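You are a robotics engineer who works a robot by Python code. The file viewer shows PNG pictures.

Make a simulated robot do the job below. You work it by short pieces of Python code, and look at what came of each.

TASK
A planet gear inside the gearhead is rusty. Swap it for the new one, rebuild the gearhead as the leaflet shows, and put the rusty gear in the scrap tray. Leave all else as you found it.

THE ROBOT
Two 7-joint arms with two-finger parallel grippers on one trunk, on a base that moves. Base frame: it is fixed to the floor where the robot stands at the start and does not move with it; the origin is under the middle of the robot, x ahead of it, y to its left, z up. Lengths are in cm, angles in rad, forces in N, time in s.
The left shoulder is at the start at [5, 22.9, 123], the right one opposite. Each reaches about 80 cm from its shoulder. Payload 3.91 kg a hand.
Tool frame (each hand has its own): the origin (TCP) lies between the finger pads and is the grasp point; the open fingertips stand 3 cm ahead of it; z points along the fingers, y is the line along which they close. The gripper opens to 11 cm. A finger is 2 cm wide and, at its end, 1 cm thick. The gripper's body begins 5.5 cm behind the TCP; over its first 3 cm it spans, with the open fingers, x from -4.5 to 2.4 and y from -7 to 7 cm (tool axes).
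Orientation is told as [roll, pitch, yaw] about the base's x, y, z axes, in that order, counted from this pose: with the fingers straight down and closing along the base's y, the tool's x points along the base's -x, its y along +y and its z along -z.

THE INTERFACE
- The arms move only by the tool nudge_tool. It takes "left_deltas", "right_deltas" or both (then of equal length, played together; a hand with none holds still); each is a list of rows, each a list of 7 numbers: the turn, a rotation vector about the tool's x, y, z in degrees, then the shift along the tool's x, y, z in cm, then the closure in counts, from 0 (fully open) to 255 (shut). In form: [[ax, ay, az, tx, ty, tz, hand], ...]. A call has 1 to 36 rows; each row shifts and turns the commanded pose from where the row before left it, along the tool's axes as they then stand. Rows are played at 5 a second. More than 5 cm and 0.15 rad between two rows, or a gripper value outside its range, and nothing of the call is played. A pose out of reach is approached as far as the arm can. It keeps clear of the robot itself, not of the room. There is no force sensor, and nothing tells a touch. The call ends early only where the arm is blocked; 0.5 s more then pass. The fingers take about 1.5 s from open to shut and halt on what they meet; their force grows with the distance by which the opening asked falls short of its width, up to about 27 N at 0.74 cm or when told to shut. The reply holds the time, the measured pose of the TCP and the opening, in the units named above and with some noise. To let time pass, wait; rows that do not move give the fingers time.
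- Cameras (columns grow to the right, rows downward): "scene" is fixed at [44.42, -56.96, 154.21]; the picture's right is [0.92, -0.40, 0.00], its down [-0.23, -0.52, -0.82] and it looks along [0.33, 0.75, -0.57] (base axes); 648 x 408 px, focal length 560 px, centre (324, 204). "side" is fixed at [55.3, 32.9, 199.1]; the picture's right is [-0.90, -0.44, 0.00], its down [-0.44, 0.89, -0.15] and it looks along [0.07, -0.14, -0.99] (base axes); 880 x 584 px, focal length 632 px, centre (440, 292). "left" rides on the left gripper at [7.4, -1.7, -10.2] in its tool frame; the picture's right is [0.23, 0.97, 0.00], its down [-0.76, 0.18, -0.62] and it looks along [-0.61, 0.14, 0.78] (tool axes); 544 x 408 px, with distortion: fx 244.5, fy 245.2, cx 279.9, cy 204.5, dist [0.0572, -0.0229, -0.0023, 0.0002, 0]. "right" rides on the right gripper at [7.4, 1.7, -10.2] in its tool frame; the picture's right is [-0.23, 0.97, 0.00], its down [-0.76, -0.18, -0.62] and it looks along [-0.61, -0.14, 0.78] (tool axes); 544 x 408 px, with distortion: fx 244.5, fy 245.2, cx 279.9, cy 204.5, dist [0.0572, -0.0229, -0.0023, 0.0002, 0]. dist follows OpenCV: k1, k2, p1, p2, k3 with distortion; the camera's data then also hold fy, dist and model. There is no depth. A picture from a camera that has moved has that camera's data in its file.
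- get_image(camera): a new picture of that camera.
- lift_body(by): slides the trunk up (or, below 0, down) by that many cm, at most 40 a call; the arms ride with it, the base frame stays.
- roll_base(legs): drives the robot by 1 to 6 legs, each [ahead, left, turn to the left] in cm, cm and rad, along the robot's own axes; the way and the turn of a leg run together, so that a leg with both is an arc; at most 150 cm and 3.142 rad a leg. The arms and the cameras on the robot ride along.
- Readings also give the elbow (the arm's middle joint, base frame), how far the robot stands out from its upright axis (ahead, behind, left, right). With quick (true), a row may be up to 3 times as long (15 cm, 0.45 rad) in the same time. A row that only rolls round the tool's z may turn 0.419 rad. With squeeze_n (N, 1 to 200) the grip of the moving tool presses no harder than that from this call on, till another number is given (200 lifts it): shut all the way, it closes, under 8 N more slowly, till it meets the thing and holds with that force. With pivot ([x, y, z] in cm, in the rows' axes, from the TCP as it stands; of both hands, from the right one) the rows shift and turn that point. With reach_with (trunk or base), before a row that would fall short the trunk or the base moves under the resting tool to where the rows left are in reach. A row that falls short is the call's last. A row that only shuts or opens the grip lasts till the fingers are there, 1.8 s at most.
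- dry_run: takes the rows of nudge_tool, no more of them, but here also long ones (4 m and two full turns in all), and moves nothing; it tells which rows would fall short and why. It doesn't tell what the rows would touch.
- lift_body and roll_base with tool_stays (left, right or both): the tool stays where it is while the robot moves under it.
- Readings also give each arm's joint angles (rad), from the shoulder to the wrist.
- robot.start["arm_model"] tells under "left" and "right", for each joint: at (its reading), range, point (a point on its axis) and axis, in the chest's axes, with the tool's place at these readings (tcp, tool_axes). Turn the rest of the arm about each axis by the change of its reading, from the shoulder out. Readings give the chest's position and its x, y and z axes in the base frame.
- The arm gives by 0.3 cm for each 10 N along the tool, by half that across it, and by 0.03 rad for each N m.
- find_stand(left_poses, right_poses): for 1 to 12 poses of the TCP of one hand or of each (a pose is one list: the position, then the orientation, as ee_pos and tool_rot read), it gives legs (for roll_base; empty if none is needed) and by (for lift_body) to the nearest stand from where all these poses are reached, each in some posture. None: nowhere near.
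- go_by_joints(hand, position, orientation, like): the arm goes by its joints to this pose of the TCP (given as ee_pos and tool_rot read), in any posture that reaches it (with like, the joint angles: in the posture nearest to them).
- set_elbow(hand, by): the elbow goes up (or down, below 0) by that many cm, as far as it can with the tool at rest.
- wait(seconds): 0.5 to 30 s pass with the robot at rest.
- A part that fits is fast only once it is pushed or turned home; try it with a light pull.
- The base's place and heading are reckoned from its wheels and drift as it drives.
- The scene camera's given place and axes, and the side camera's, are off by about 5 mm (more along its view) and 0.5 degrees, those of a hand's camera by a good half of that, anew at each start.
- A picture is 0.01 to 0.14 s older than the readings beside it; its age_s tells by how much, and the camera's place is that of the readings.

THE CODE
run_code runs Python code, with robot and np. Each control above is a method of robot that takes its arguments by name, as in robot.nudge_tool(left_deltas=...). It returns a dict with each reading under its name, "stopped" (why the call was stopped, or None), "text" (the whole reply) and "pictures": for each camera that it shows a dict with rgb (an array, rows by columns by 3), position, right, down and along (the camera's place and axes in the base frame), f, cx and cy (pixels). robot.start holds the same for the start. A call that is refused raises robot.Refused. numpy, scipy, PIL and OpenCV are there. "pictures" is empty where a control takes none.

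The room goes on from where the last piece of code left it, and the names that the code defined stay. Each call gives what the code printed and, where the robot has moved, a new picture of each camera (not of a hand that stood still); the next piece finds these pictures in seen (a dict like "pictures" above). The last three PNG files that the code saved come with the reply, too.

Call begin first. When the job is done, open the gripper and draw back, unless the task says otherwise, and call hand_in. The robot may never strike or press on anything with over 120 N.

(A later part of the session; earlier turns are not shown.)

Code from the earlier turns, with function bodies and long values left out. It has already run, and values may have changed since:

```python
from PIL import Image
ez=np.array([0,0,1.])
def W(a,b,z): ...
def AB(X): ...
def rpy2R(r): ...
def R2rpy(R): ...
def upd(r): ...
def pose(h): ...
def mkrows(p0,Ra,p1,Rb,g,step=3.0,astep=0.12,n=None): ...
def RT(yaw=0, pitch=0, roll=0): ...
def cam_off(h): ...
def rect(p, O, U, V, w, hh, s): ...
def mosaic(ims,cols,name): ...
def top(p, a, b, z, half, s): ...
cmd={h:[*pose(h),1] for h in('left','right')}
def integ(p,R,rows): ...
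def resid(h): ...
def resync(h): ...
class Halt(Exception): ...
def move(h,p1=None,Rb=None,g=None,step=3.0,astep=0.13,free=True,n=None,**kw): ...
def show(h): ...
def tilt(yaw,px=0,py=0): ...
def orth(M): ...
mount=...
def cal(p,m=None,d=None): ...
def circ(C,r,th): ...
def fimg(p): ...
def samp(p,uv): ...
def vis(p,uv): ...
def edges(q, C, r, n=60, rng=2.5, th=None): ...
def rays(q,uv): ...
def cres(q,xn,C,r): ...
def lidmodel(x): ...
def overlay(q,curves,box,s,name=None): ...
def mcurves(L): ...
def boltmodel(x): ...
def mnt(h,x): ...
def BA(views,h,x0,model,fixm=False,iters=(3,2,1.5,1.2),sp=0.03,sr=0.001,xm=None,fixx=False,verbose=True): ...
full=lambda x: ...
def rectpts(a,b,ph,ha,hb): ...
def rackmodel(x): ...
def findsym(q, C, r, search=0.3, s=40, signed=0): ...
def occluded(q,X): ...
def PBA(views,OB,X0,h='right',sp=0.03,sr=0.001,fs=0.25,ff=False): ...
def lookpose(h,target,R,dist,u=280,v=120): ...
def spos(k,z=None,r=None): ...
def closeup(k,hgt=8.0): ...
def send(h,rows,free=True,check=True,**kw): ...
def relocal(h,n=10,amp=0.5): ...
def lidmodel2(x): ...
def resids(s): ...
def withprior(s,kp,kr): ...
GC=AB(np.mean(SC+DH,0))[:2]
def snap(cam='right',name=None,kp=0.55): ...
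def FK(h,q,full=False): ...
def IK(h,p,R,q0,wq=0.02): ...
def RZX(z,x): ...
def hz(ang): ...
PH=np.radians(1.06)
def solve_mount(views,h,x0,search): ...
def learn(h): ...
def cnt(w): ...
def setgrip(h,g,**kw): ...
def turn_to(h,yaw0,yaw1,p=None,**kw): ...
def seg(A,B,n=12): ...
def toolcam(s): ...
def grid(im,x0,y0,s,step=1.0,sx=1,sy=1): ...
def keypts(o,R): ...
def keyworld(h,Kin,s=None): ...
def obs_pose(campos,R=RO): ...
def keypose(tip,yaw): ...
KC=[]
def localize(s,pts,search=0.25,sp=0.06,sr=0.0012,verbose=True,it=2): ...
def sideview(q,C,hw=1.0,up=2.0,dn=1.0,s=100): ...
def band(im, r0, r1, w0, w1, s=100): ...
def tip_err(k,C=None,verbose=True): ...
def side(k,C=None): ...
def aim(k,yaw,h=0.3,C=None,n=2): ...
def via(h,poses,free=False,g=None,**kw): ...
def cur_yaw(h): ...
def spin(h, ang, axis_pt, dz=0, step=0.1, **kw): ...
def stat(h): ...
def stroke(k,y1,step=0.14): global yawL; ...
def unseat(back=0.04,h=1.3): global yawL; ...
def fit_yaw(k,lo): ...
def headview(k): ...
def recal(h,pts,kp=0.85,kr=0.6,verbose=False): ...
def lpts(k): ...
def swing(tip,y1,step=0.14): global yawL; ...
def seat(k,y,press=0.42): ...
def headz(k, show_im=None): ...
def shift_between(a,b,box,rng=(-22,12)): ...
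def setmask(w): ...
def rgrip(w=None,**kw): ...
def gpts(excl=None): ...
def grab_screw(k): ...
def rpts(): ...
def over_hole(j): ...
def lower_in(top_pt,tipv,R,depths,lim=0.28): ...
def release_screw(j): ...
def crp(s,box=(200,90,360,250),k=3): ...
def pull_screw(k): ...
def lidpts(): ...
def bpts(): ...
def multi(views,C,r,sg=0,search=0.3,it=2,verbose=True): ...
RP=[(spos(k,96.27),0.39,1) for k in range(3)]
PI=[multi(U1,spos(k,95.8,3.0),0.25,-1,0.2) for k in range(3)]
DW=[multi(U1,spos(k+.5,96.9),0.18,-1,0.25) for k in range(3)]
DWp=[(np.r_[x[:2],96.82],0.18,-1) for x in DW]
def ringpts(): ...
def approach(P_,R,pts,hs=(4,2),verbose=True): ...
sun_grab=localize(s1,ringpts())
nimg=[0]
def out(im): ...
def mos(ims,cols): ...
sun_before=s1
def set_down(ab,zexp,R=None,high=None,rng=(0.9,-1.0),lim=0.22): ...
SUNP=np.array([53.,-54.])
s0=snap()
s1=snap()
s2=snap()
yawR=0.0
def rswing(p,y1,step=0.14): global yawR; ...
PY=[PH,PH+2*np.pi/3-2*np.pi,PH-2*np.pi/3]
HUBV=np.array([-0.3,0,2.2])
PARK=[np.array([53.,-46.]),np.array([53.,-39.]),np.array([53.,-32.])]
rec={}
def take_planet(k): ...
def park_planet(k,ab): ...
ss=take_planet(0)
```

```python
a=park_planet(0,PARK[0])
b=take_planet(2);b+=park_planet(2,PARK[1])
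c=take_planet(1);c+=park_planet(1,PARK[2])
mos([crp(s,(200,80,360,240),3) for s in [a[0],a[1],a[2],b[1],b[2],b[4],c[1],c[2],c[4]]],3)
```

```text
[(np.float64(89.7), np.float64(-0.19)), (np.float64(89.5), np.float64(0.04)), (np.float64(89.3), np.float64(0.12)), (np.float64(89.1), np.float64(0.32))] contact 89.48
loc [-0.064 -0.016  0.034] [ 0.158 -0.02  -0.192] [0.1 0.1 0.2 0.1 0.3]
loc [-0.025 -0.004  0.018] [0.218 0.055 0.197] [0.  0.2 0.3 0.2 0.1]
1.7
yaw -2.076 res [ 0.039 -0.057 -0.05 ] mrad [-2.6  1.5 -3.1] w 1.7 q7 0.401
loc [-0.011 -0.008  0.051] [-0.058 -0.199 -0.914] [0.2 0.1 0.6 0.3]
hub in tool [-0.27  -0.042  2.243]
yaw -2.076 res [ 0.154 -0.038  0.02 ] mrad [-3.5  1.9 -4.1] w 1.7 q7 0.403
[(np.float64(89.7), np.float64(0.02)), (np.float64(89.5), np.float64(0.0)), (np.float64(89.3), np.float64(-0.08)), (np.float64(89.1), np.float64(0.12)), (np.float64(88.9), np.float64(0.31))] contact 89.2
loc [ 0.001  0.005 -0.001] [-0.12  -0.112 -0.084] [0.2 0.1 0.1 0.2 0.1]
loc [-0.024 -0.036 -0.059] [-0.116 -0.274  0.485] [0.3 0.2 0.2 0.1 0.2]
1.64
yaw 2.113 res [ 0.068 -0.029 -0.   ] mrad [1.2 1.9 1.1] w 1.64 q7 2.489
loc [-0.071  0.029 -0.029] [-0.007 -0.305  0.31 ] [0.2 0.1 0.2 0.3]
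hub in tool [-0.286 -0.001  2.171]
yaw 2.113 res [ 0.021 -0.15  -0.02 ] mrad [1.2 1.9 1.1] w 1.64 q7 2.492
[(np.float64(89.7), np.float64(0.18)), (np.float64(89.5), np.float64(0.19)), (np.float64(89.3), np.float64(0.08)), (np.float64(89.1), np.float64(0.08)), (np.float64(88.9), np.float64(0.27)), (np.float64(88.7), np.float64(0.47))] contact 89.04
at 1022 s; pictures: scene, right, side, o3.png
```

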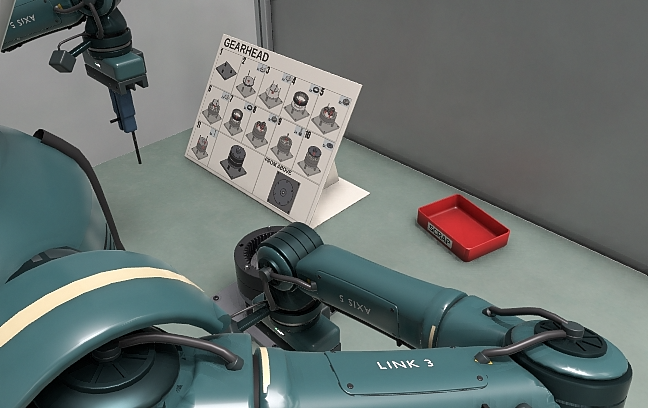

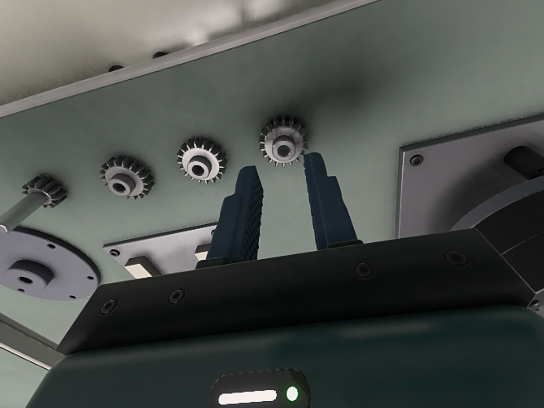

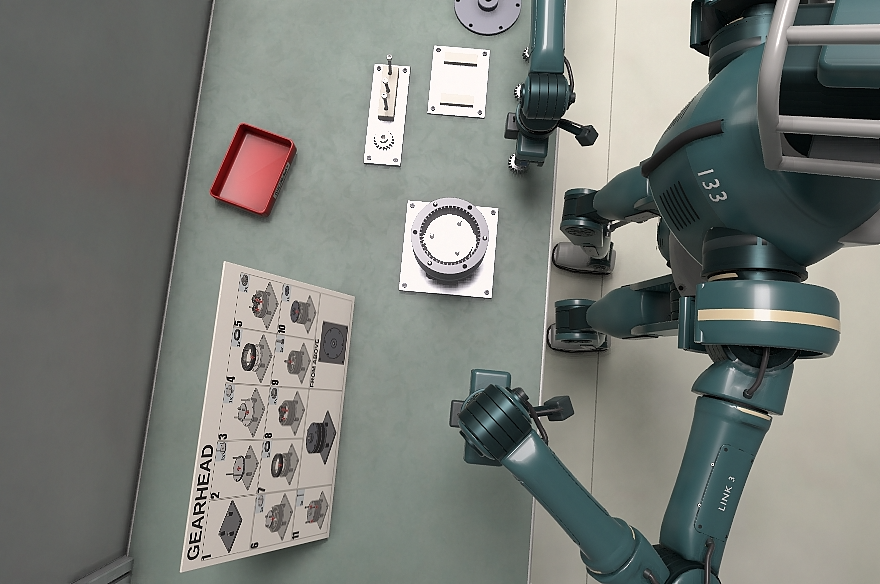

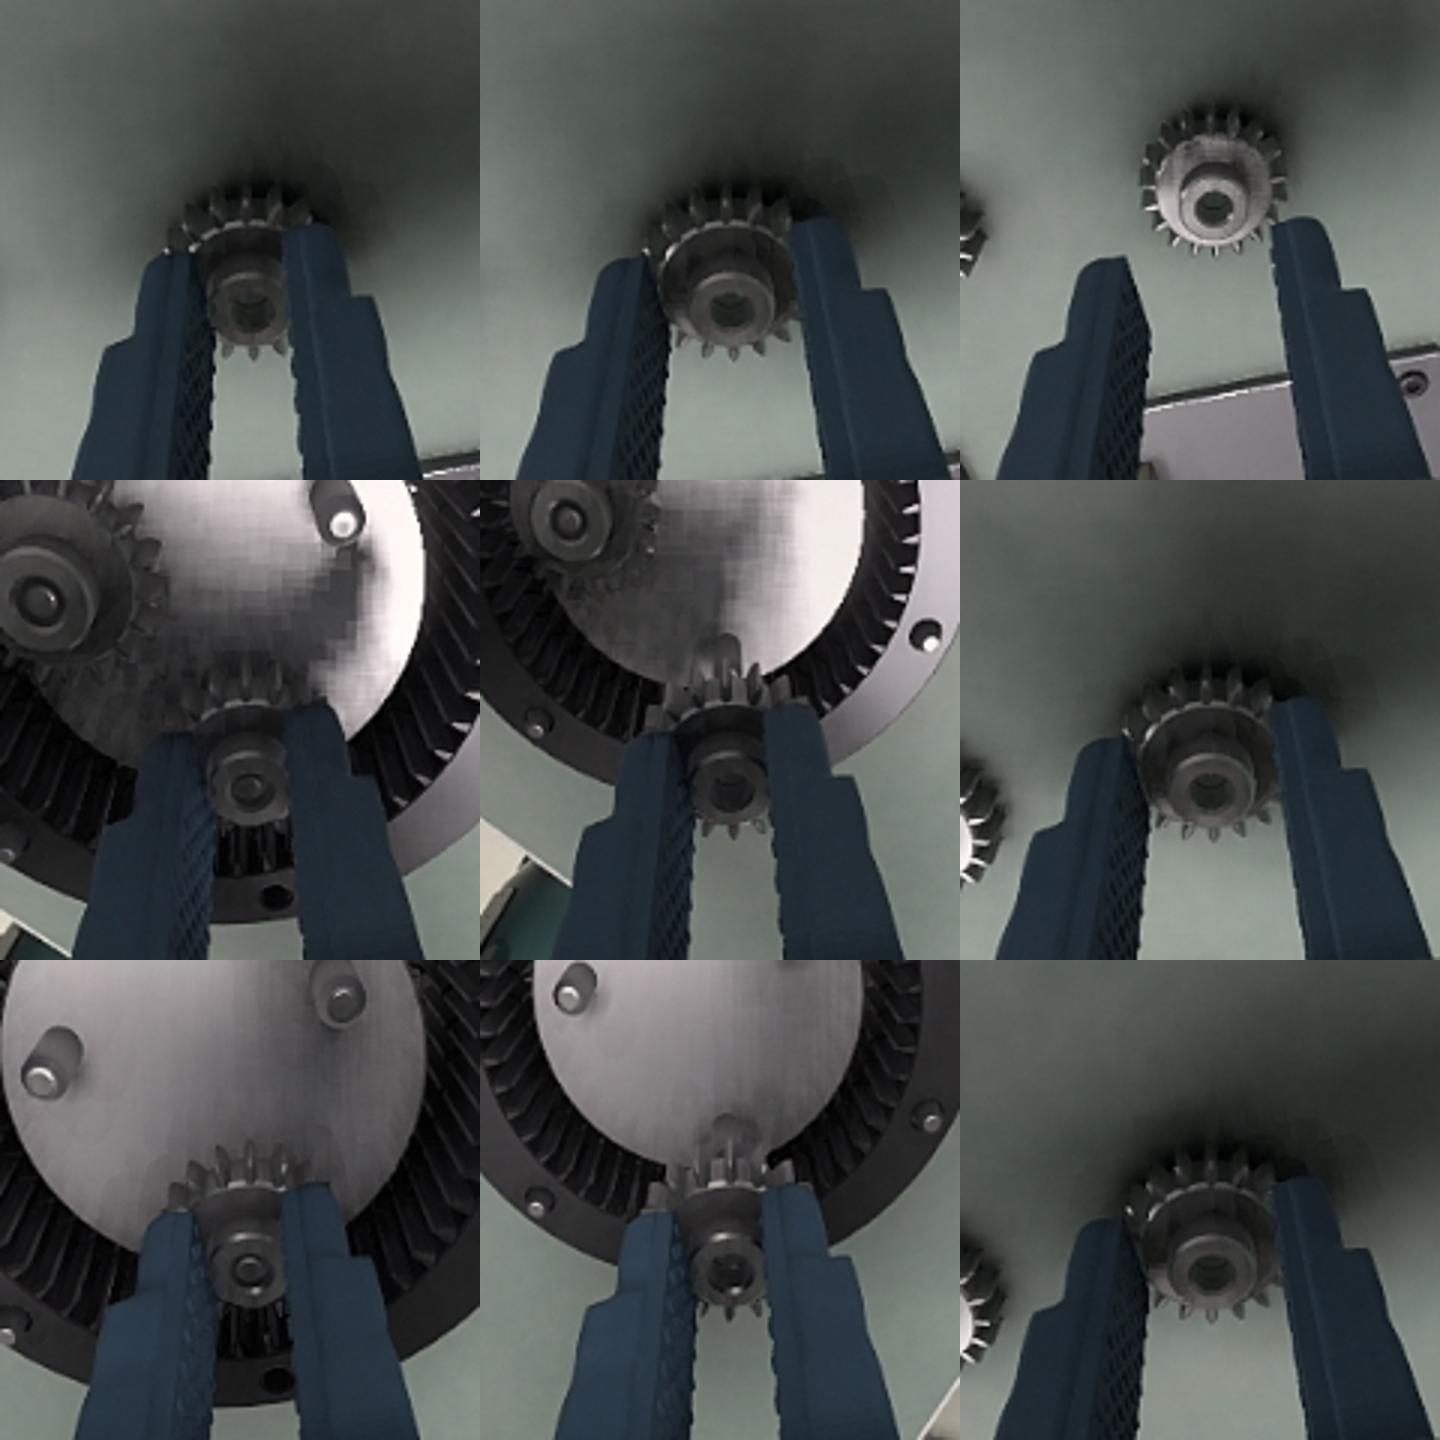

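```python
move('right',W(53,-32,104),free=False);rgrip(11)
def topviews(plan=[(0,0.15,None),(-1.57,0.3,112.5),(-3.14,0.3,112.5),(-4.3,0,None)]):
    global yawR;U=[]
    for yaw,py,zc in plan:
        R=tilt(yaw,0,py);tp=W(*GC,102.5) if zc is None else W(*GC,zc+1.5)-R@mount['right'][0]
        move('right',tp,R,astep=0.14,free=False);s=snap(kp=0.8);localize(s,ringpts(),verbose=False);U.append(s);yawR=yaw
    move('right',W(*GC,104),RT(yawR),free=False);return U
U2=topviews()
PI2=[multi(U2,np.r_[PI[k][:2],96.0],0.25,-1,0.25) for k in range(3)]
out(grid(top(cal(U2[1]),*GC,96.3,5.6,100),GC[1]+5.6,GC[0]+5.6,100,1,-1,-1))
mos([s['rgb'][:260,130:430] for s in U2],2)
```

```text
[ 67.526 -14.068  95.96 ] [0.03 0.02 0.01 0.02]
[ 62.931 -11.66   96.18 ] [0.05 0.01 0.02 0.01]
[ 63.104 -16.835  95.892] [0.01 0.02 0.02 0.01]
at 1034 s; pictures: scene, right, side, o4.png, o5.png
```

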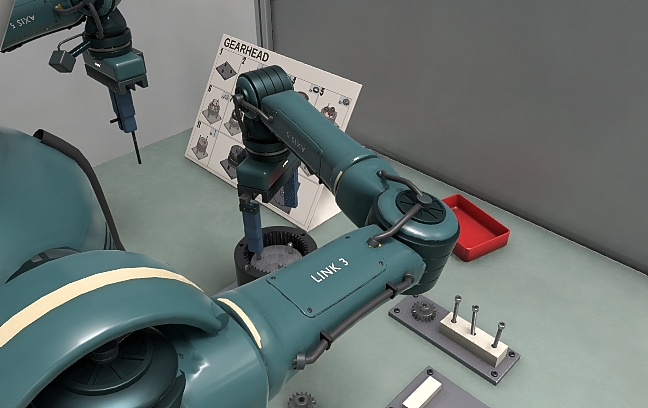

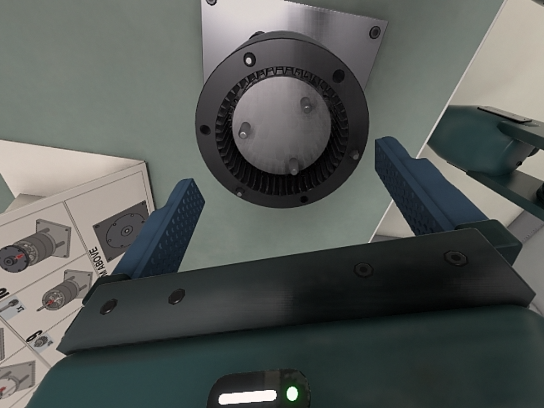

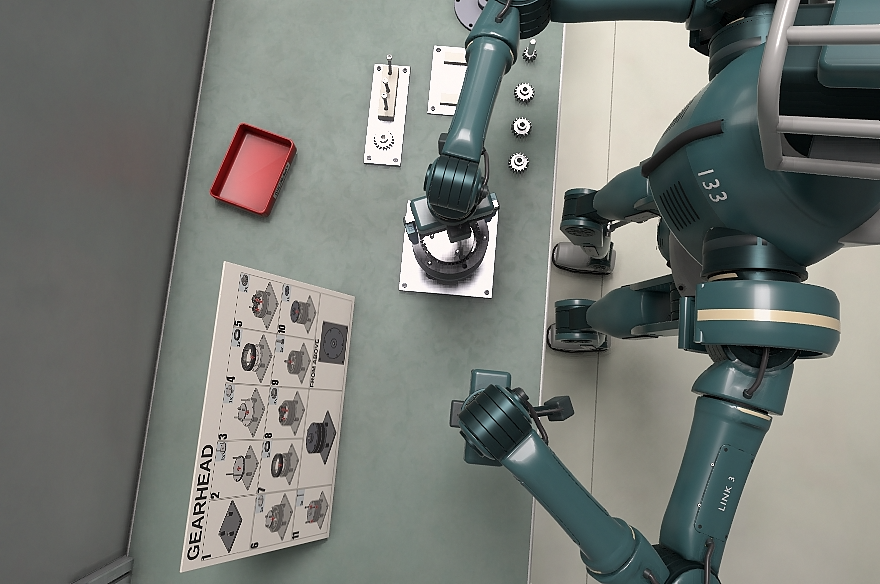

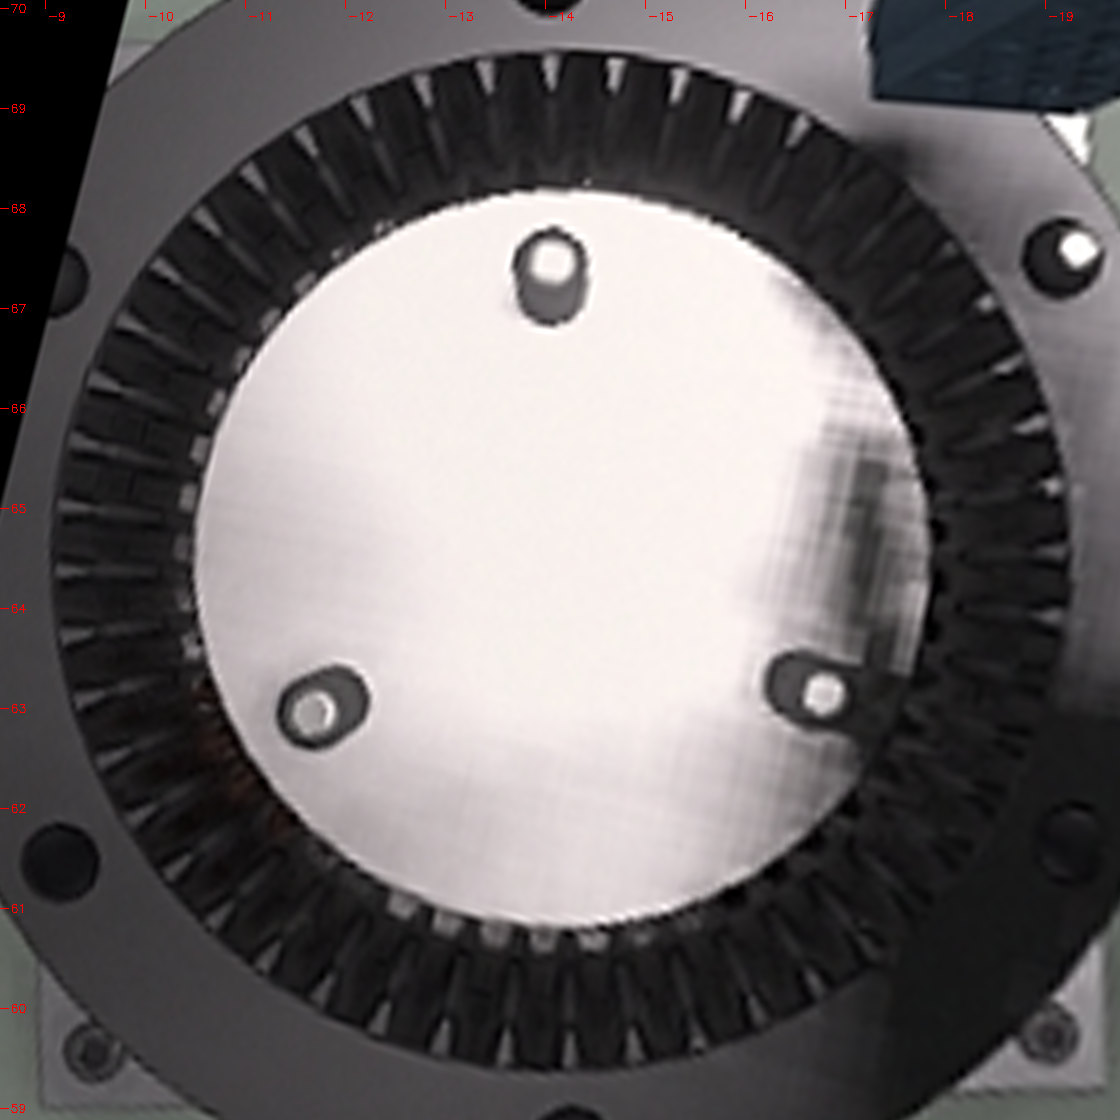

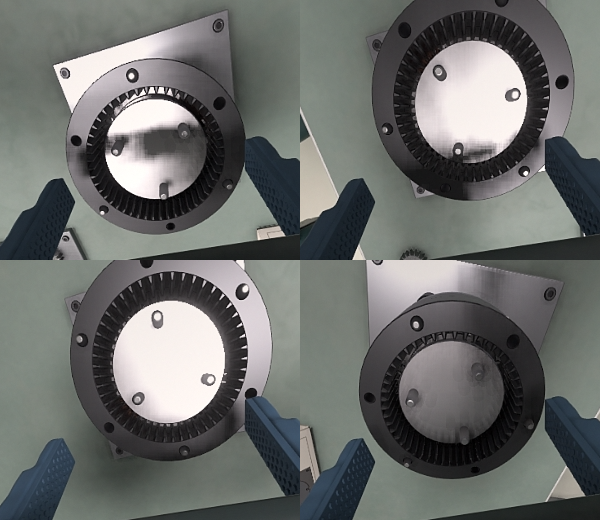

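```python
R=RT(PH);rswing(W(67.5,-14.1,104),PH);rgrip(1.6)
tp=np.r_[PI2[0][:2],97.23]
approach(tp,R,ringpts(),hs=(4,2.2));s0=snap();stat('right');print(rgrip());stat('right');s1=snap();car_grab=localize(s1,ringpts());print(AB(car_grab[0]))
move('right',cmd['right'][0]+ez*0.6,free=False,n=3);stat('right');s2=snap()
move('right',cmd['right'][0]+ez*1.0,free=False,n=3);stat('right');s3=snap()
mos([crp(s,(170,30,390,240),4) for s in(s0,s1,s2,s3)],2)
```

```text
loc [ 0.082 -0.001 -0.021] [-0.171 -0.093  0.016] [0.2 0.1 0.5 0.2]
loc [ 0.004 -0.078 -0.066] [-0.355 -0.062  0.068] [0.2 0.1 0.8 0.2]
yaw 0.019 res [-0.012 -0.095  0.08 ] mrad [ 5.   2.1 -2.5] w 1.6 q7 -1.847
0.76
yaw 0.019 res [-0.018 -0.082  0.07 ] mrad [ 4.   0.1 -2.5] w 0.76 q7 -1.847
loc [ 0.024 -0.036 -0.025] [-0.302  0.225 -0.378] [0.3 0.2 1.2 0.1]
[ 67.54  -14.11   97.264]
yaw 0.019 res [-0.068 -0.019 -0.14 ] mrad [ 4.  -1.9 -3.5] w 0.75 q7 -1.843
yaw 0.019 res [-0.092 -0.053  0.07 ] mrad [ 5.  -1.9 -3.5] w 0.75 q7 -1.838
at 1047 s; pictures: scene, right, side, o6.png
```

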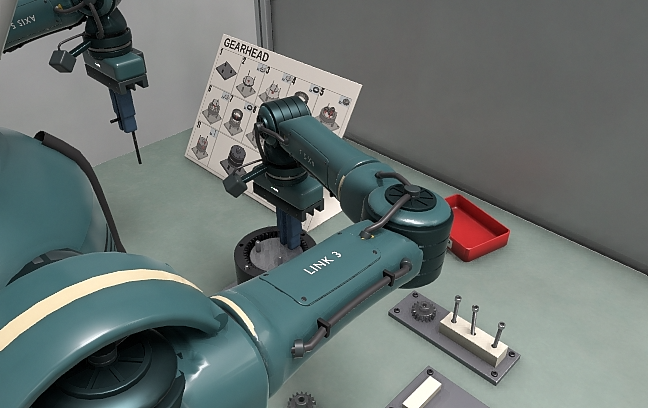

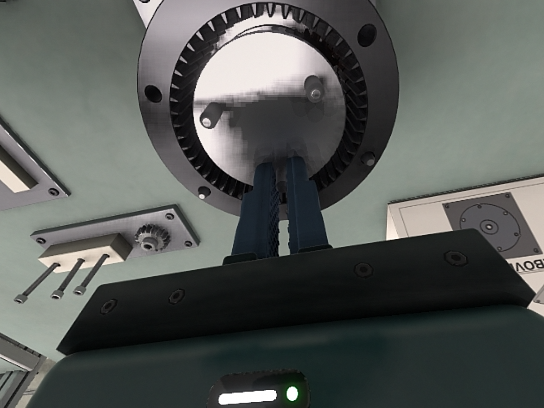

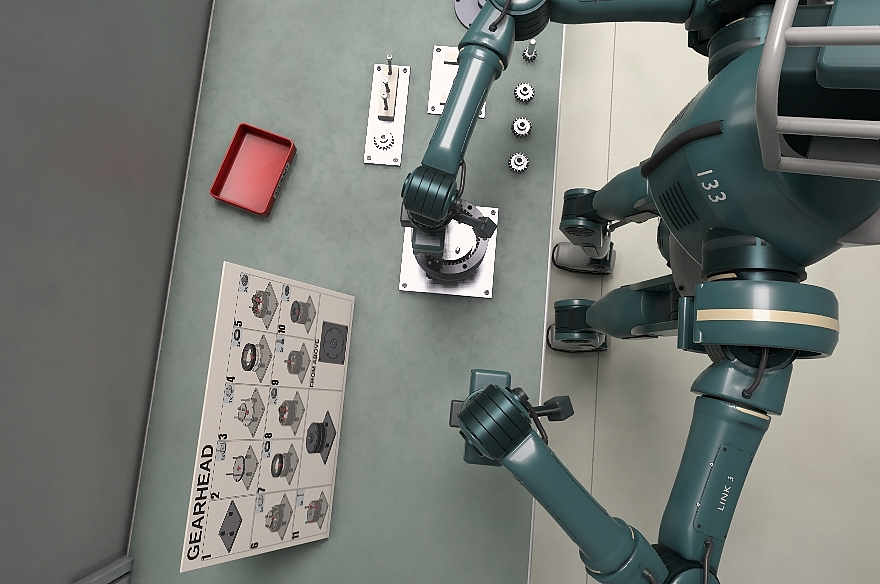

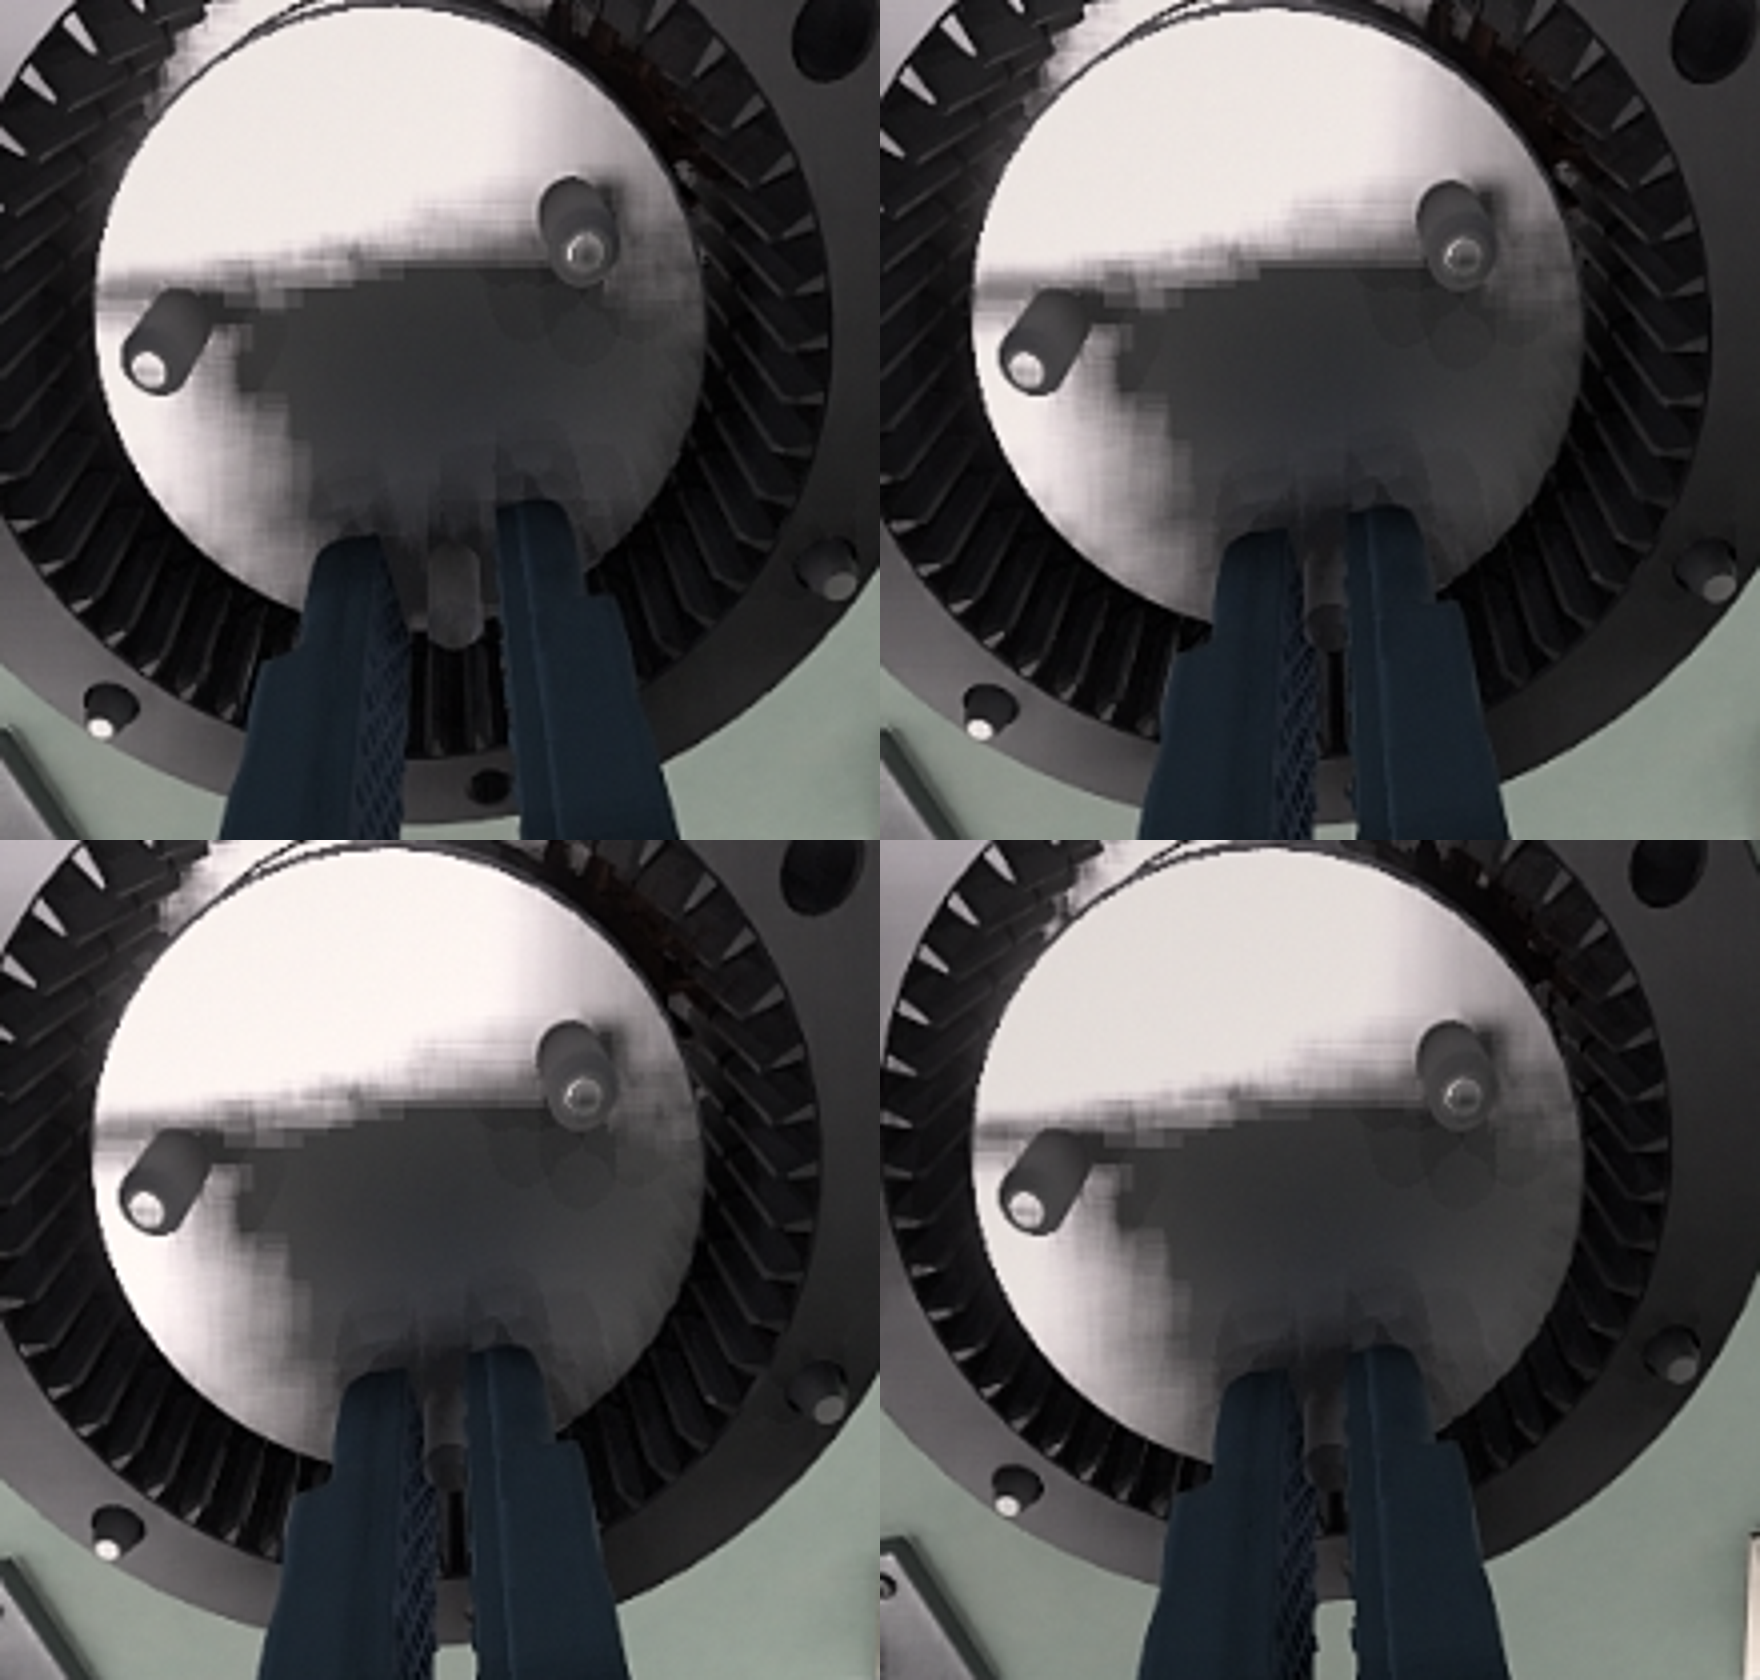

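```python
car_before=s1;car_held=s3
move('right',cmd['right'][0]+ez*7,free=False,step=0.8);stat('right');s0=snap()
CARP=np.array([66.,-32.])
move('right',W(*CARP,105.5),free=False,step=1.5);s1=snap();sd=snap('side');sc=snap('scene')
mos([crp(s0,(170,30,390,240),3),crp(s1,(170,30,390,240),3),crp(sd,(405,190,495,290),7),crp(sc,(220,200,440,340),4)],2)
```

```text
yaw 0.019 res [-0.026  0.007  0.11 ] mrad [ 4.  -1.9 -3.5] w 0.75 q7 -1.833
at 1052 s; pictures: scene, right, side, o7.png
```

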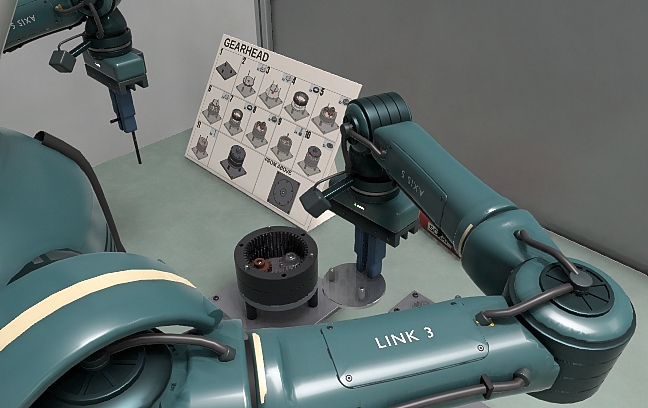

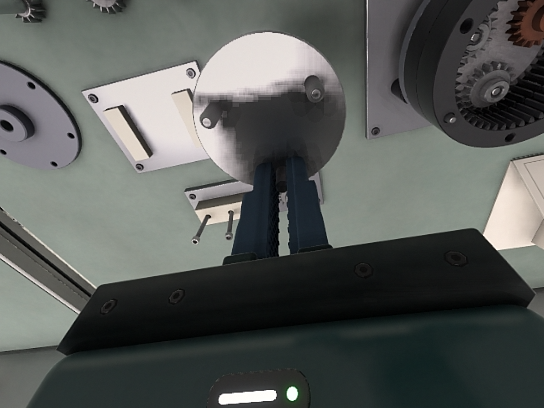

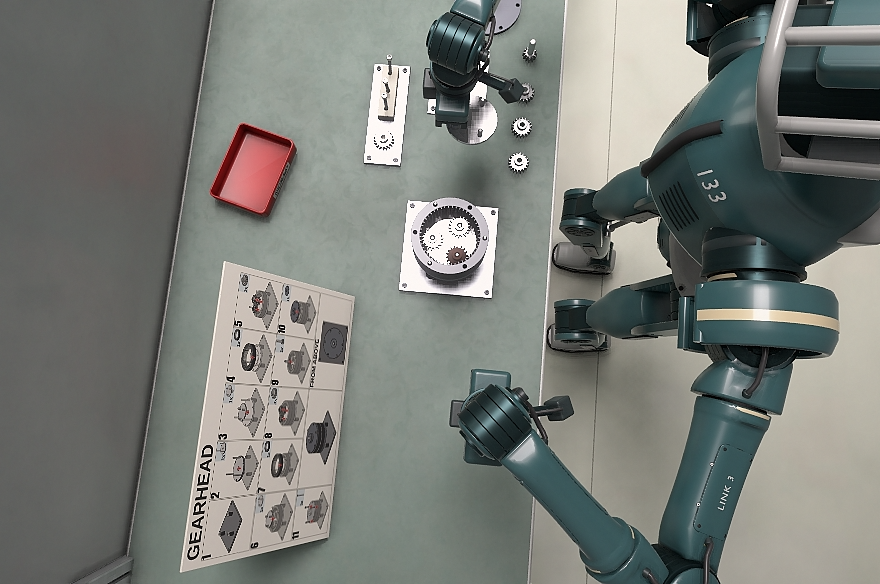

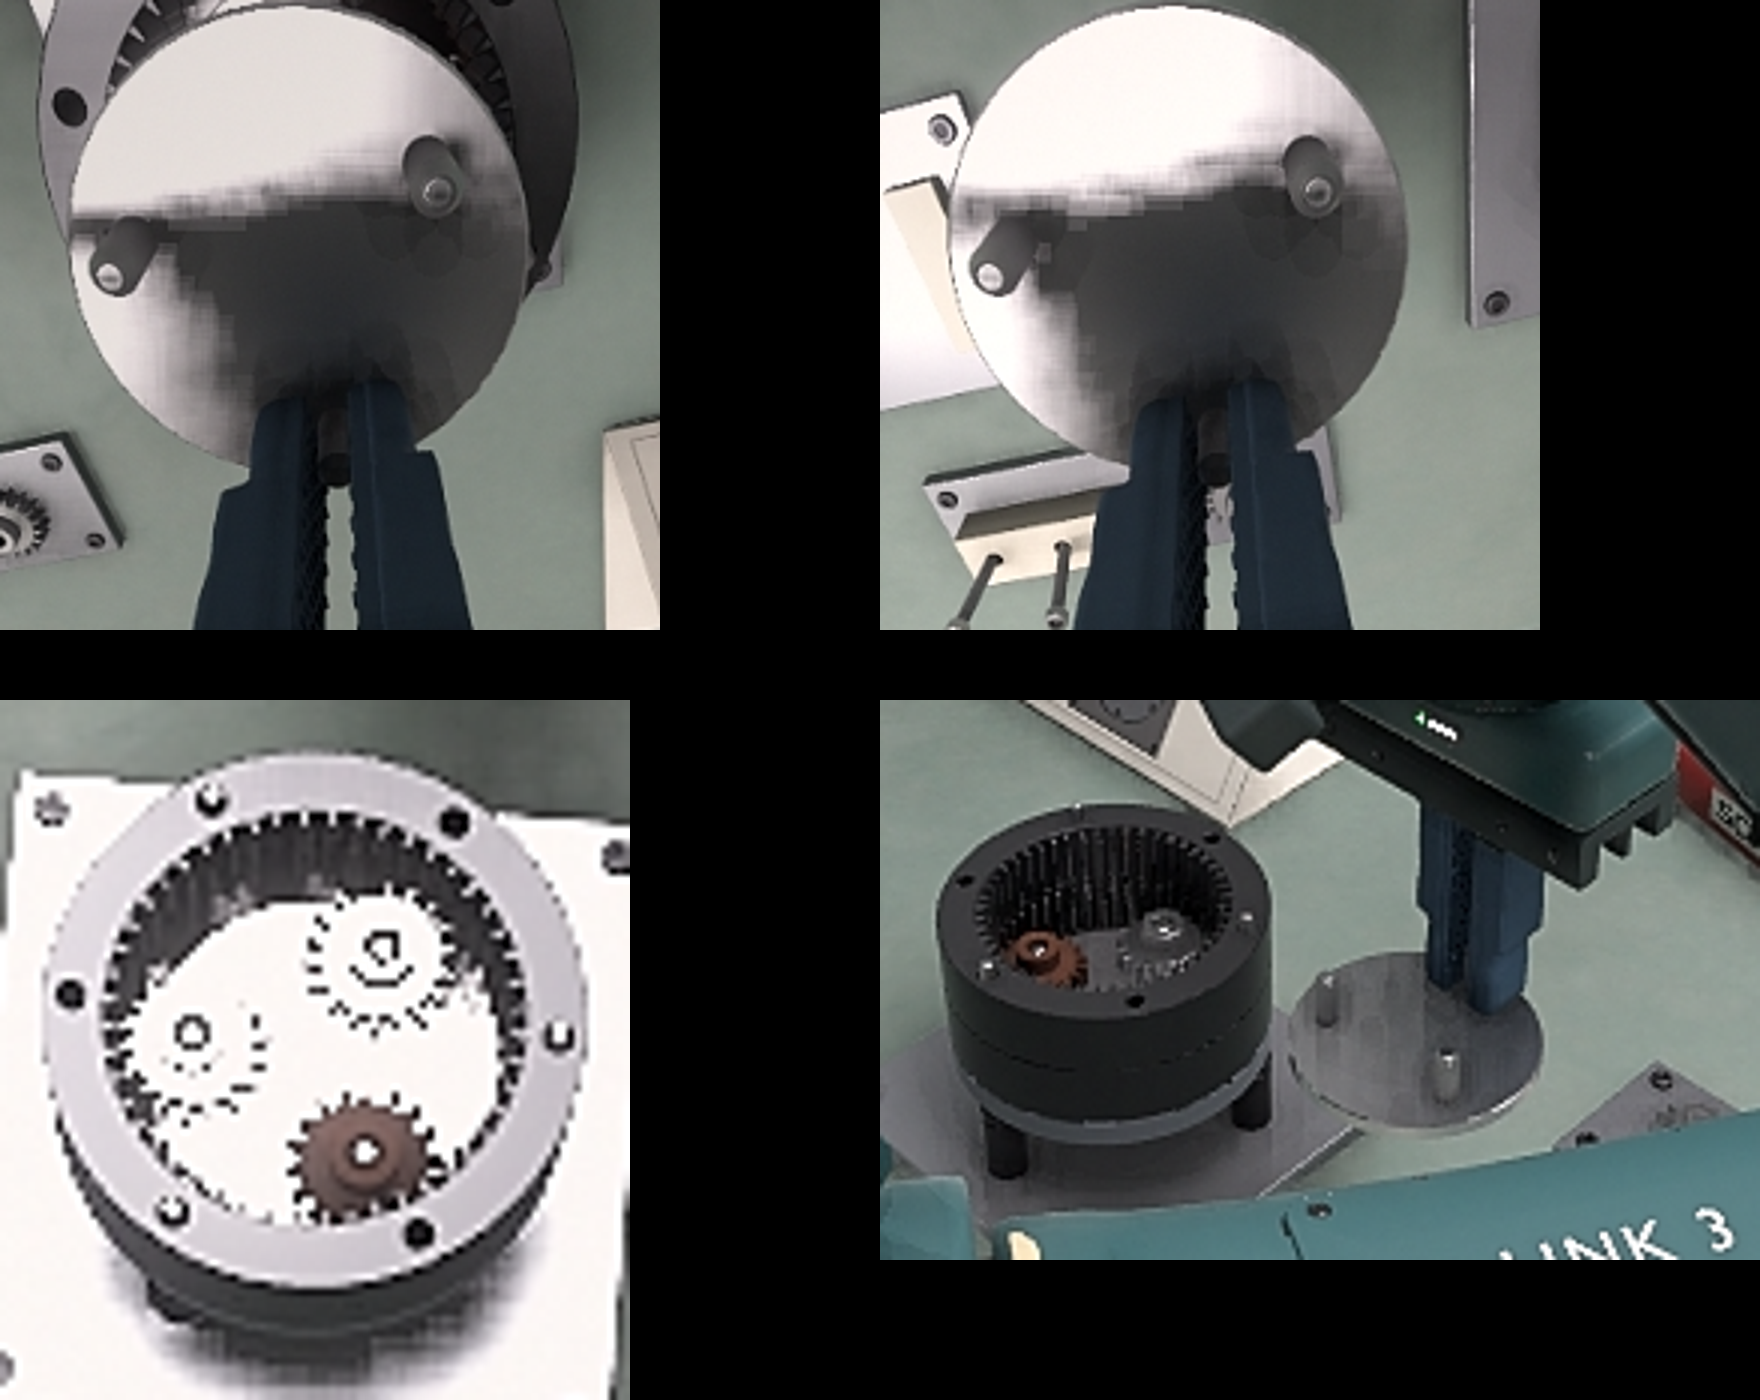

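```python
Ux=[]
for ab in[(69,-24),(75,-22),(72,-20.5)]:
    move('right',W(*ab,109),free=False,step=1.5);s=snap(kp=0.8);Ux.append(s)
move('right',W(*CARP,105.5),free=False,step=1.5)
q=cal(KC[0][1]);v=W(*GC,0)-q['position'];v[2]=0;v/=np.linalg.norm(v);C=W(*GC,97)-v*6.5
out(grid(sideview(q,C,1.5,0.5,8.5,100)[0],-1.5,97.5,100,0.5,1,-1))
mos([s['rgb'][:270] for s in Ux],2)
```

```text
at 1059 s; pictures: scene, side, o8.png, o9.png
```

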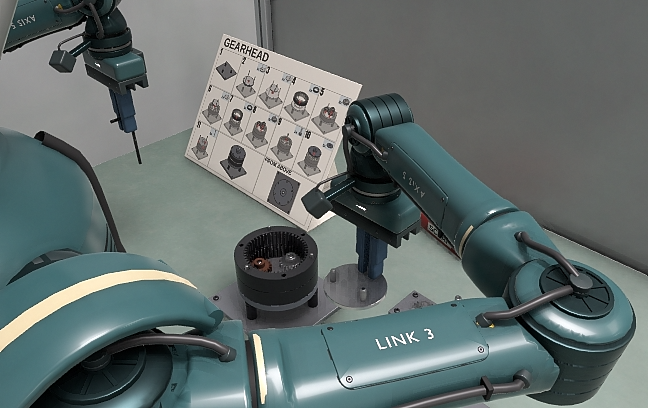

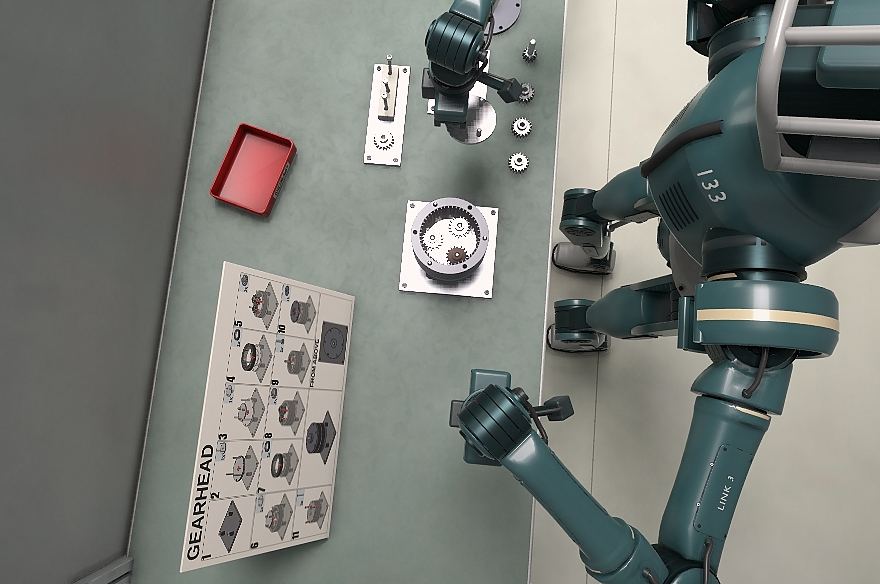

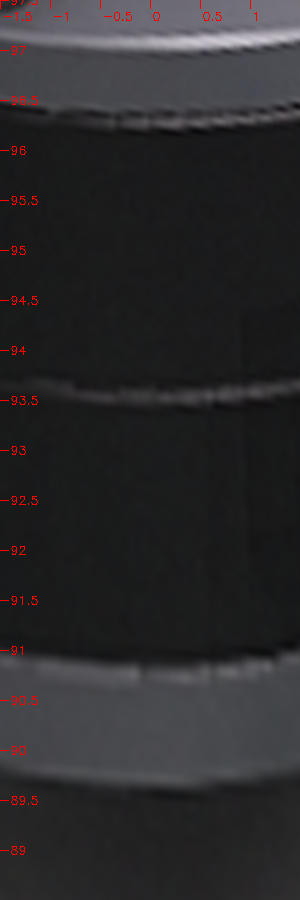

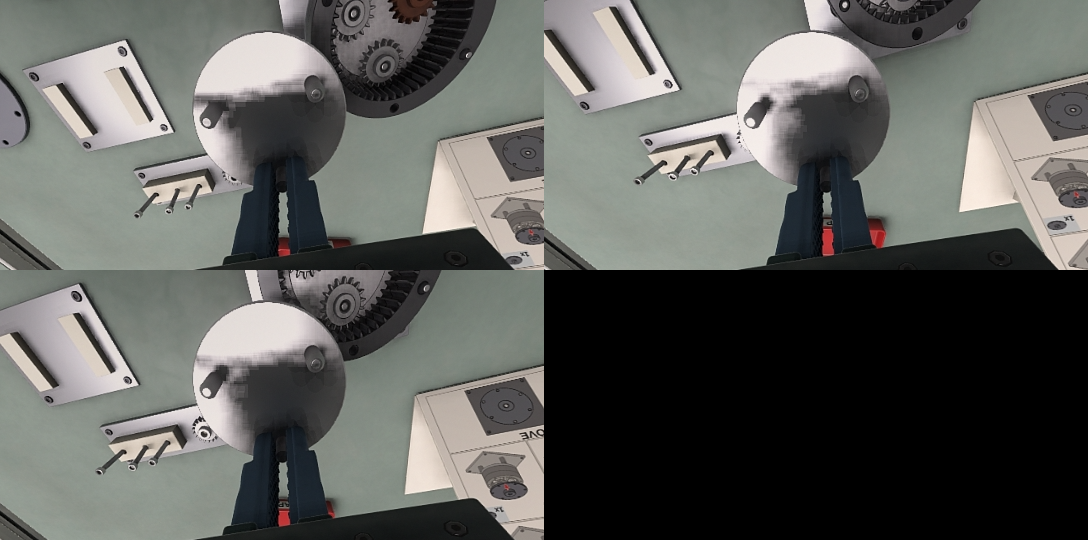

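```python
def blob(s,u,v,r=5):
    I=s['rgb'].astype(float).mean(2);u0,v0=int(round(u)),int(round(v));p=I[v0-r:v0+r+1,u0-r:u0+r+1];yy,xx=np.mgrid[-r:r+1,-r:r+1];m=xx**2+yy**2<=r*r
    w=np.clip(p-(p[m].min()+p[m].max())/2,0,None)*m;return np.array([u0+(w*xx).sum()/w.sum(),v0+(w*yy).sum()/w.sum()])
move('right',W(*CARP,93),free=False,step=2);resync_log=[]
move('right',W(*CARP,91.8),free=False)
for z in np.arange(91.4,90.55,-0.1):
    move('right',W(*CARP,z),free=False);s=snap();a,b=resids(dict(s,tp=s['cp'],tR=s['cR']));print(round(z,2),round(a[2],2),round(b[2],2),np.round(AB(a[3:])*1000,1),blob(s,206.5,122,4))
    resync_log.append(s)
    if z<90.95 and (a[2]+b[2])/2>0.17: break
mos([crp(s,(170,20,390,240),3) for s in(resync_log[0],resync_log[-1])],2)
```

```text
91.4 -0.1 -0.03 [-1.   1.  -0.5] [206.013 121.817]
91.3 -0.09 -0.16 [ 1.   0.  -2.5] [206.069 121.813]
91.2 -0.12 -0.09 [ 1.   1.  -0.5] [206.067 121.804]
91.1 -0.12 -0.13 [ 1.   1.  -0.5] [206.034 121.774]
91.0 -0.03 -0.04 [ 1.   0.  -0.5] [206.046 121.765]
90.9 -0.02 -0.08 [ 1.   1.  -0.5] [206.038 121.785]
90.8 0.09 0.04 [ 1.   0.  -0.5] [206.015 121.793]
90.7 0.16 0.19 [-0.1  6.  -2.5] [206.036 121.78 ]
at 1065 s; pictures: scene, right, side, o10.png
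```

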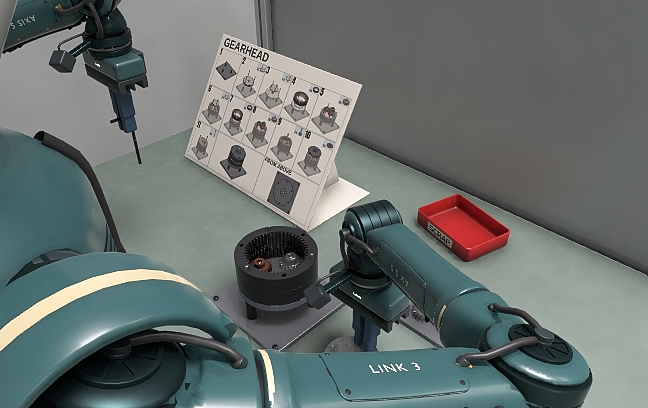

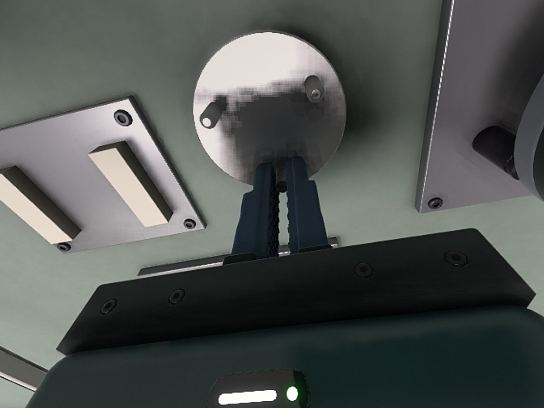

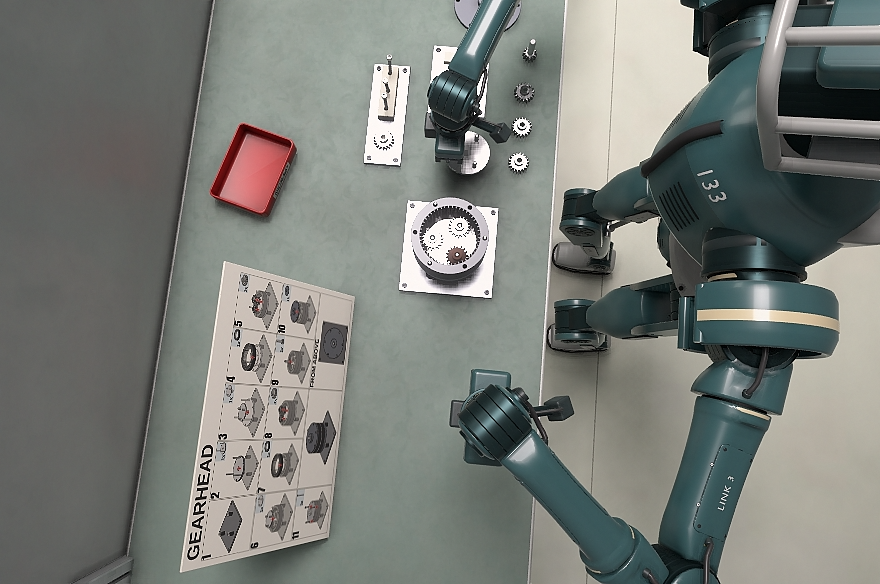

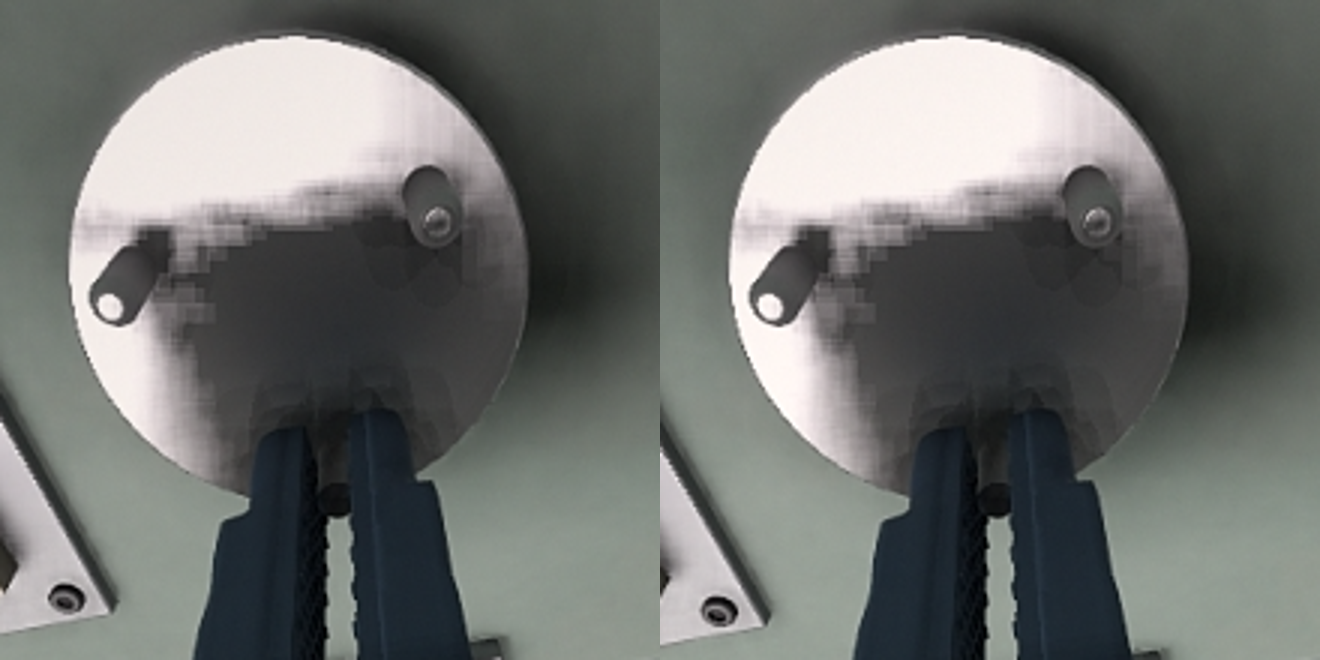

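```python
move('right',W(*CARP,90.98),free=False);s0=snap();rgrip(1.6);car_set=snap();car_set_pose=(cmd['right'][0].copy(),cmd['right'][1].copy())
move('right',W(*CARP,95),free=False,step=1);car_above=snap();move('right',W(*CARP,104),free=False);rgrip(11)
mos([crp(s,(170,20,390,240),3) for s in(s0,car_set,car_above)],3)
U3=topviews([(0,0.1,None),(-1.57,0.3,111.5),(-3.14,0.3,111.5),(-4.2,0.1,None)])
PL=[multi(U3,spos(k,93.25,3.0),0.25,-1,0.3) for k in range(3)]
out(grid(top(cal(U3[1]),*GC,92.45,5.6,100),GC[1]+5.6,GC[0]+5.6,100,1,-1,-1))
```

```text
[ 67.464 -14.118  93.291] [0.01 0.01 0.01 0.  ]
[ 62.926 -11.604  93.327] [0.01 0.01 0.01 0.01]
[ 63.025 -16.791  93.282] [0.01 0.01 0.01 0.  ]
at 1081 s; pictures: scene, right, side, o11.png, o12.png
```

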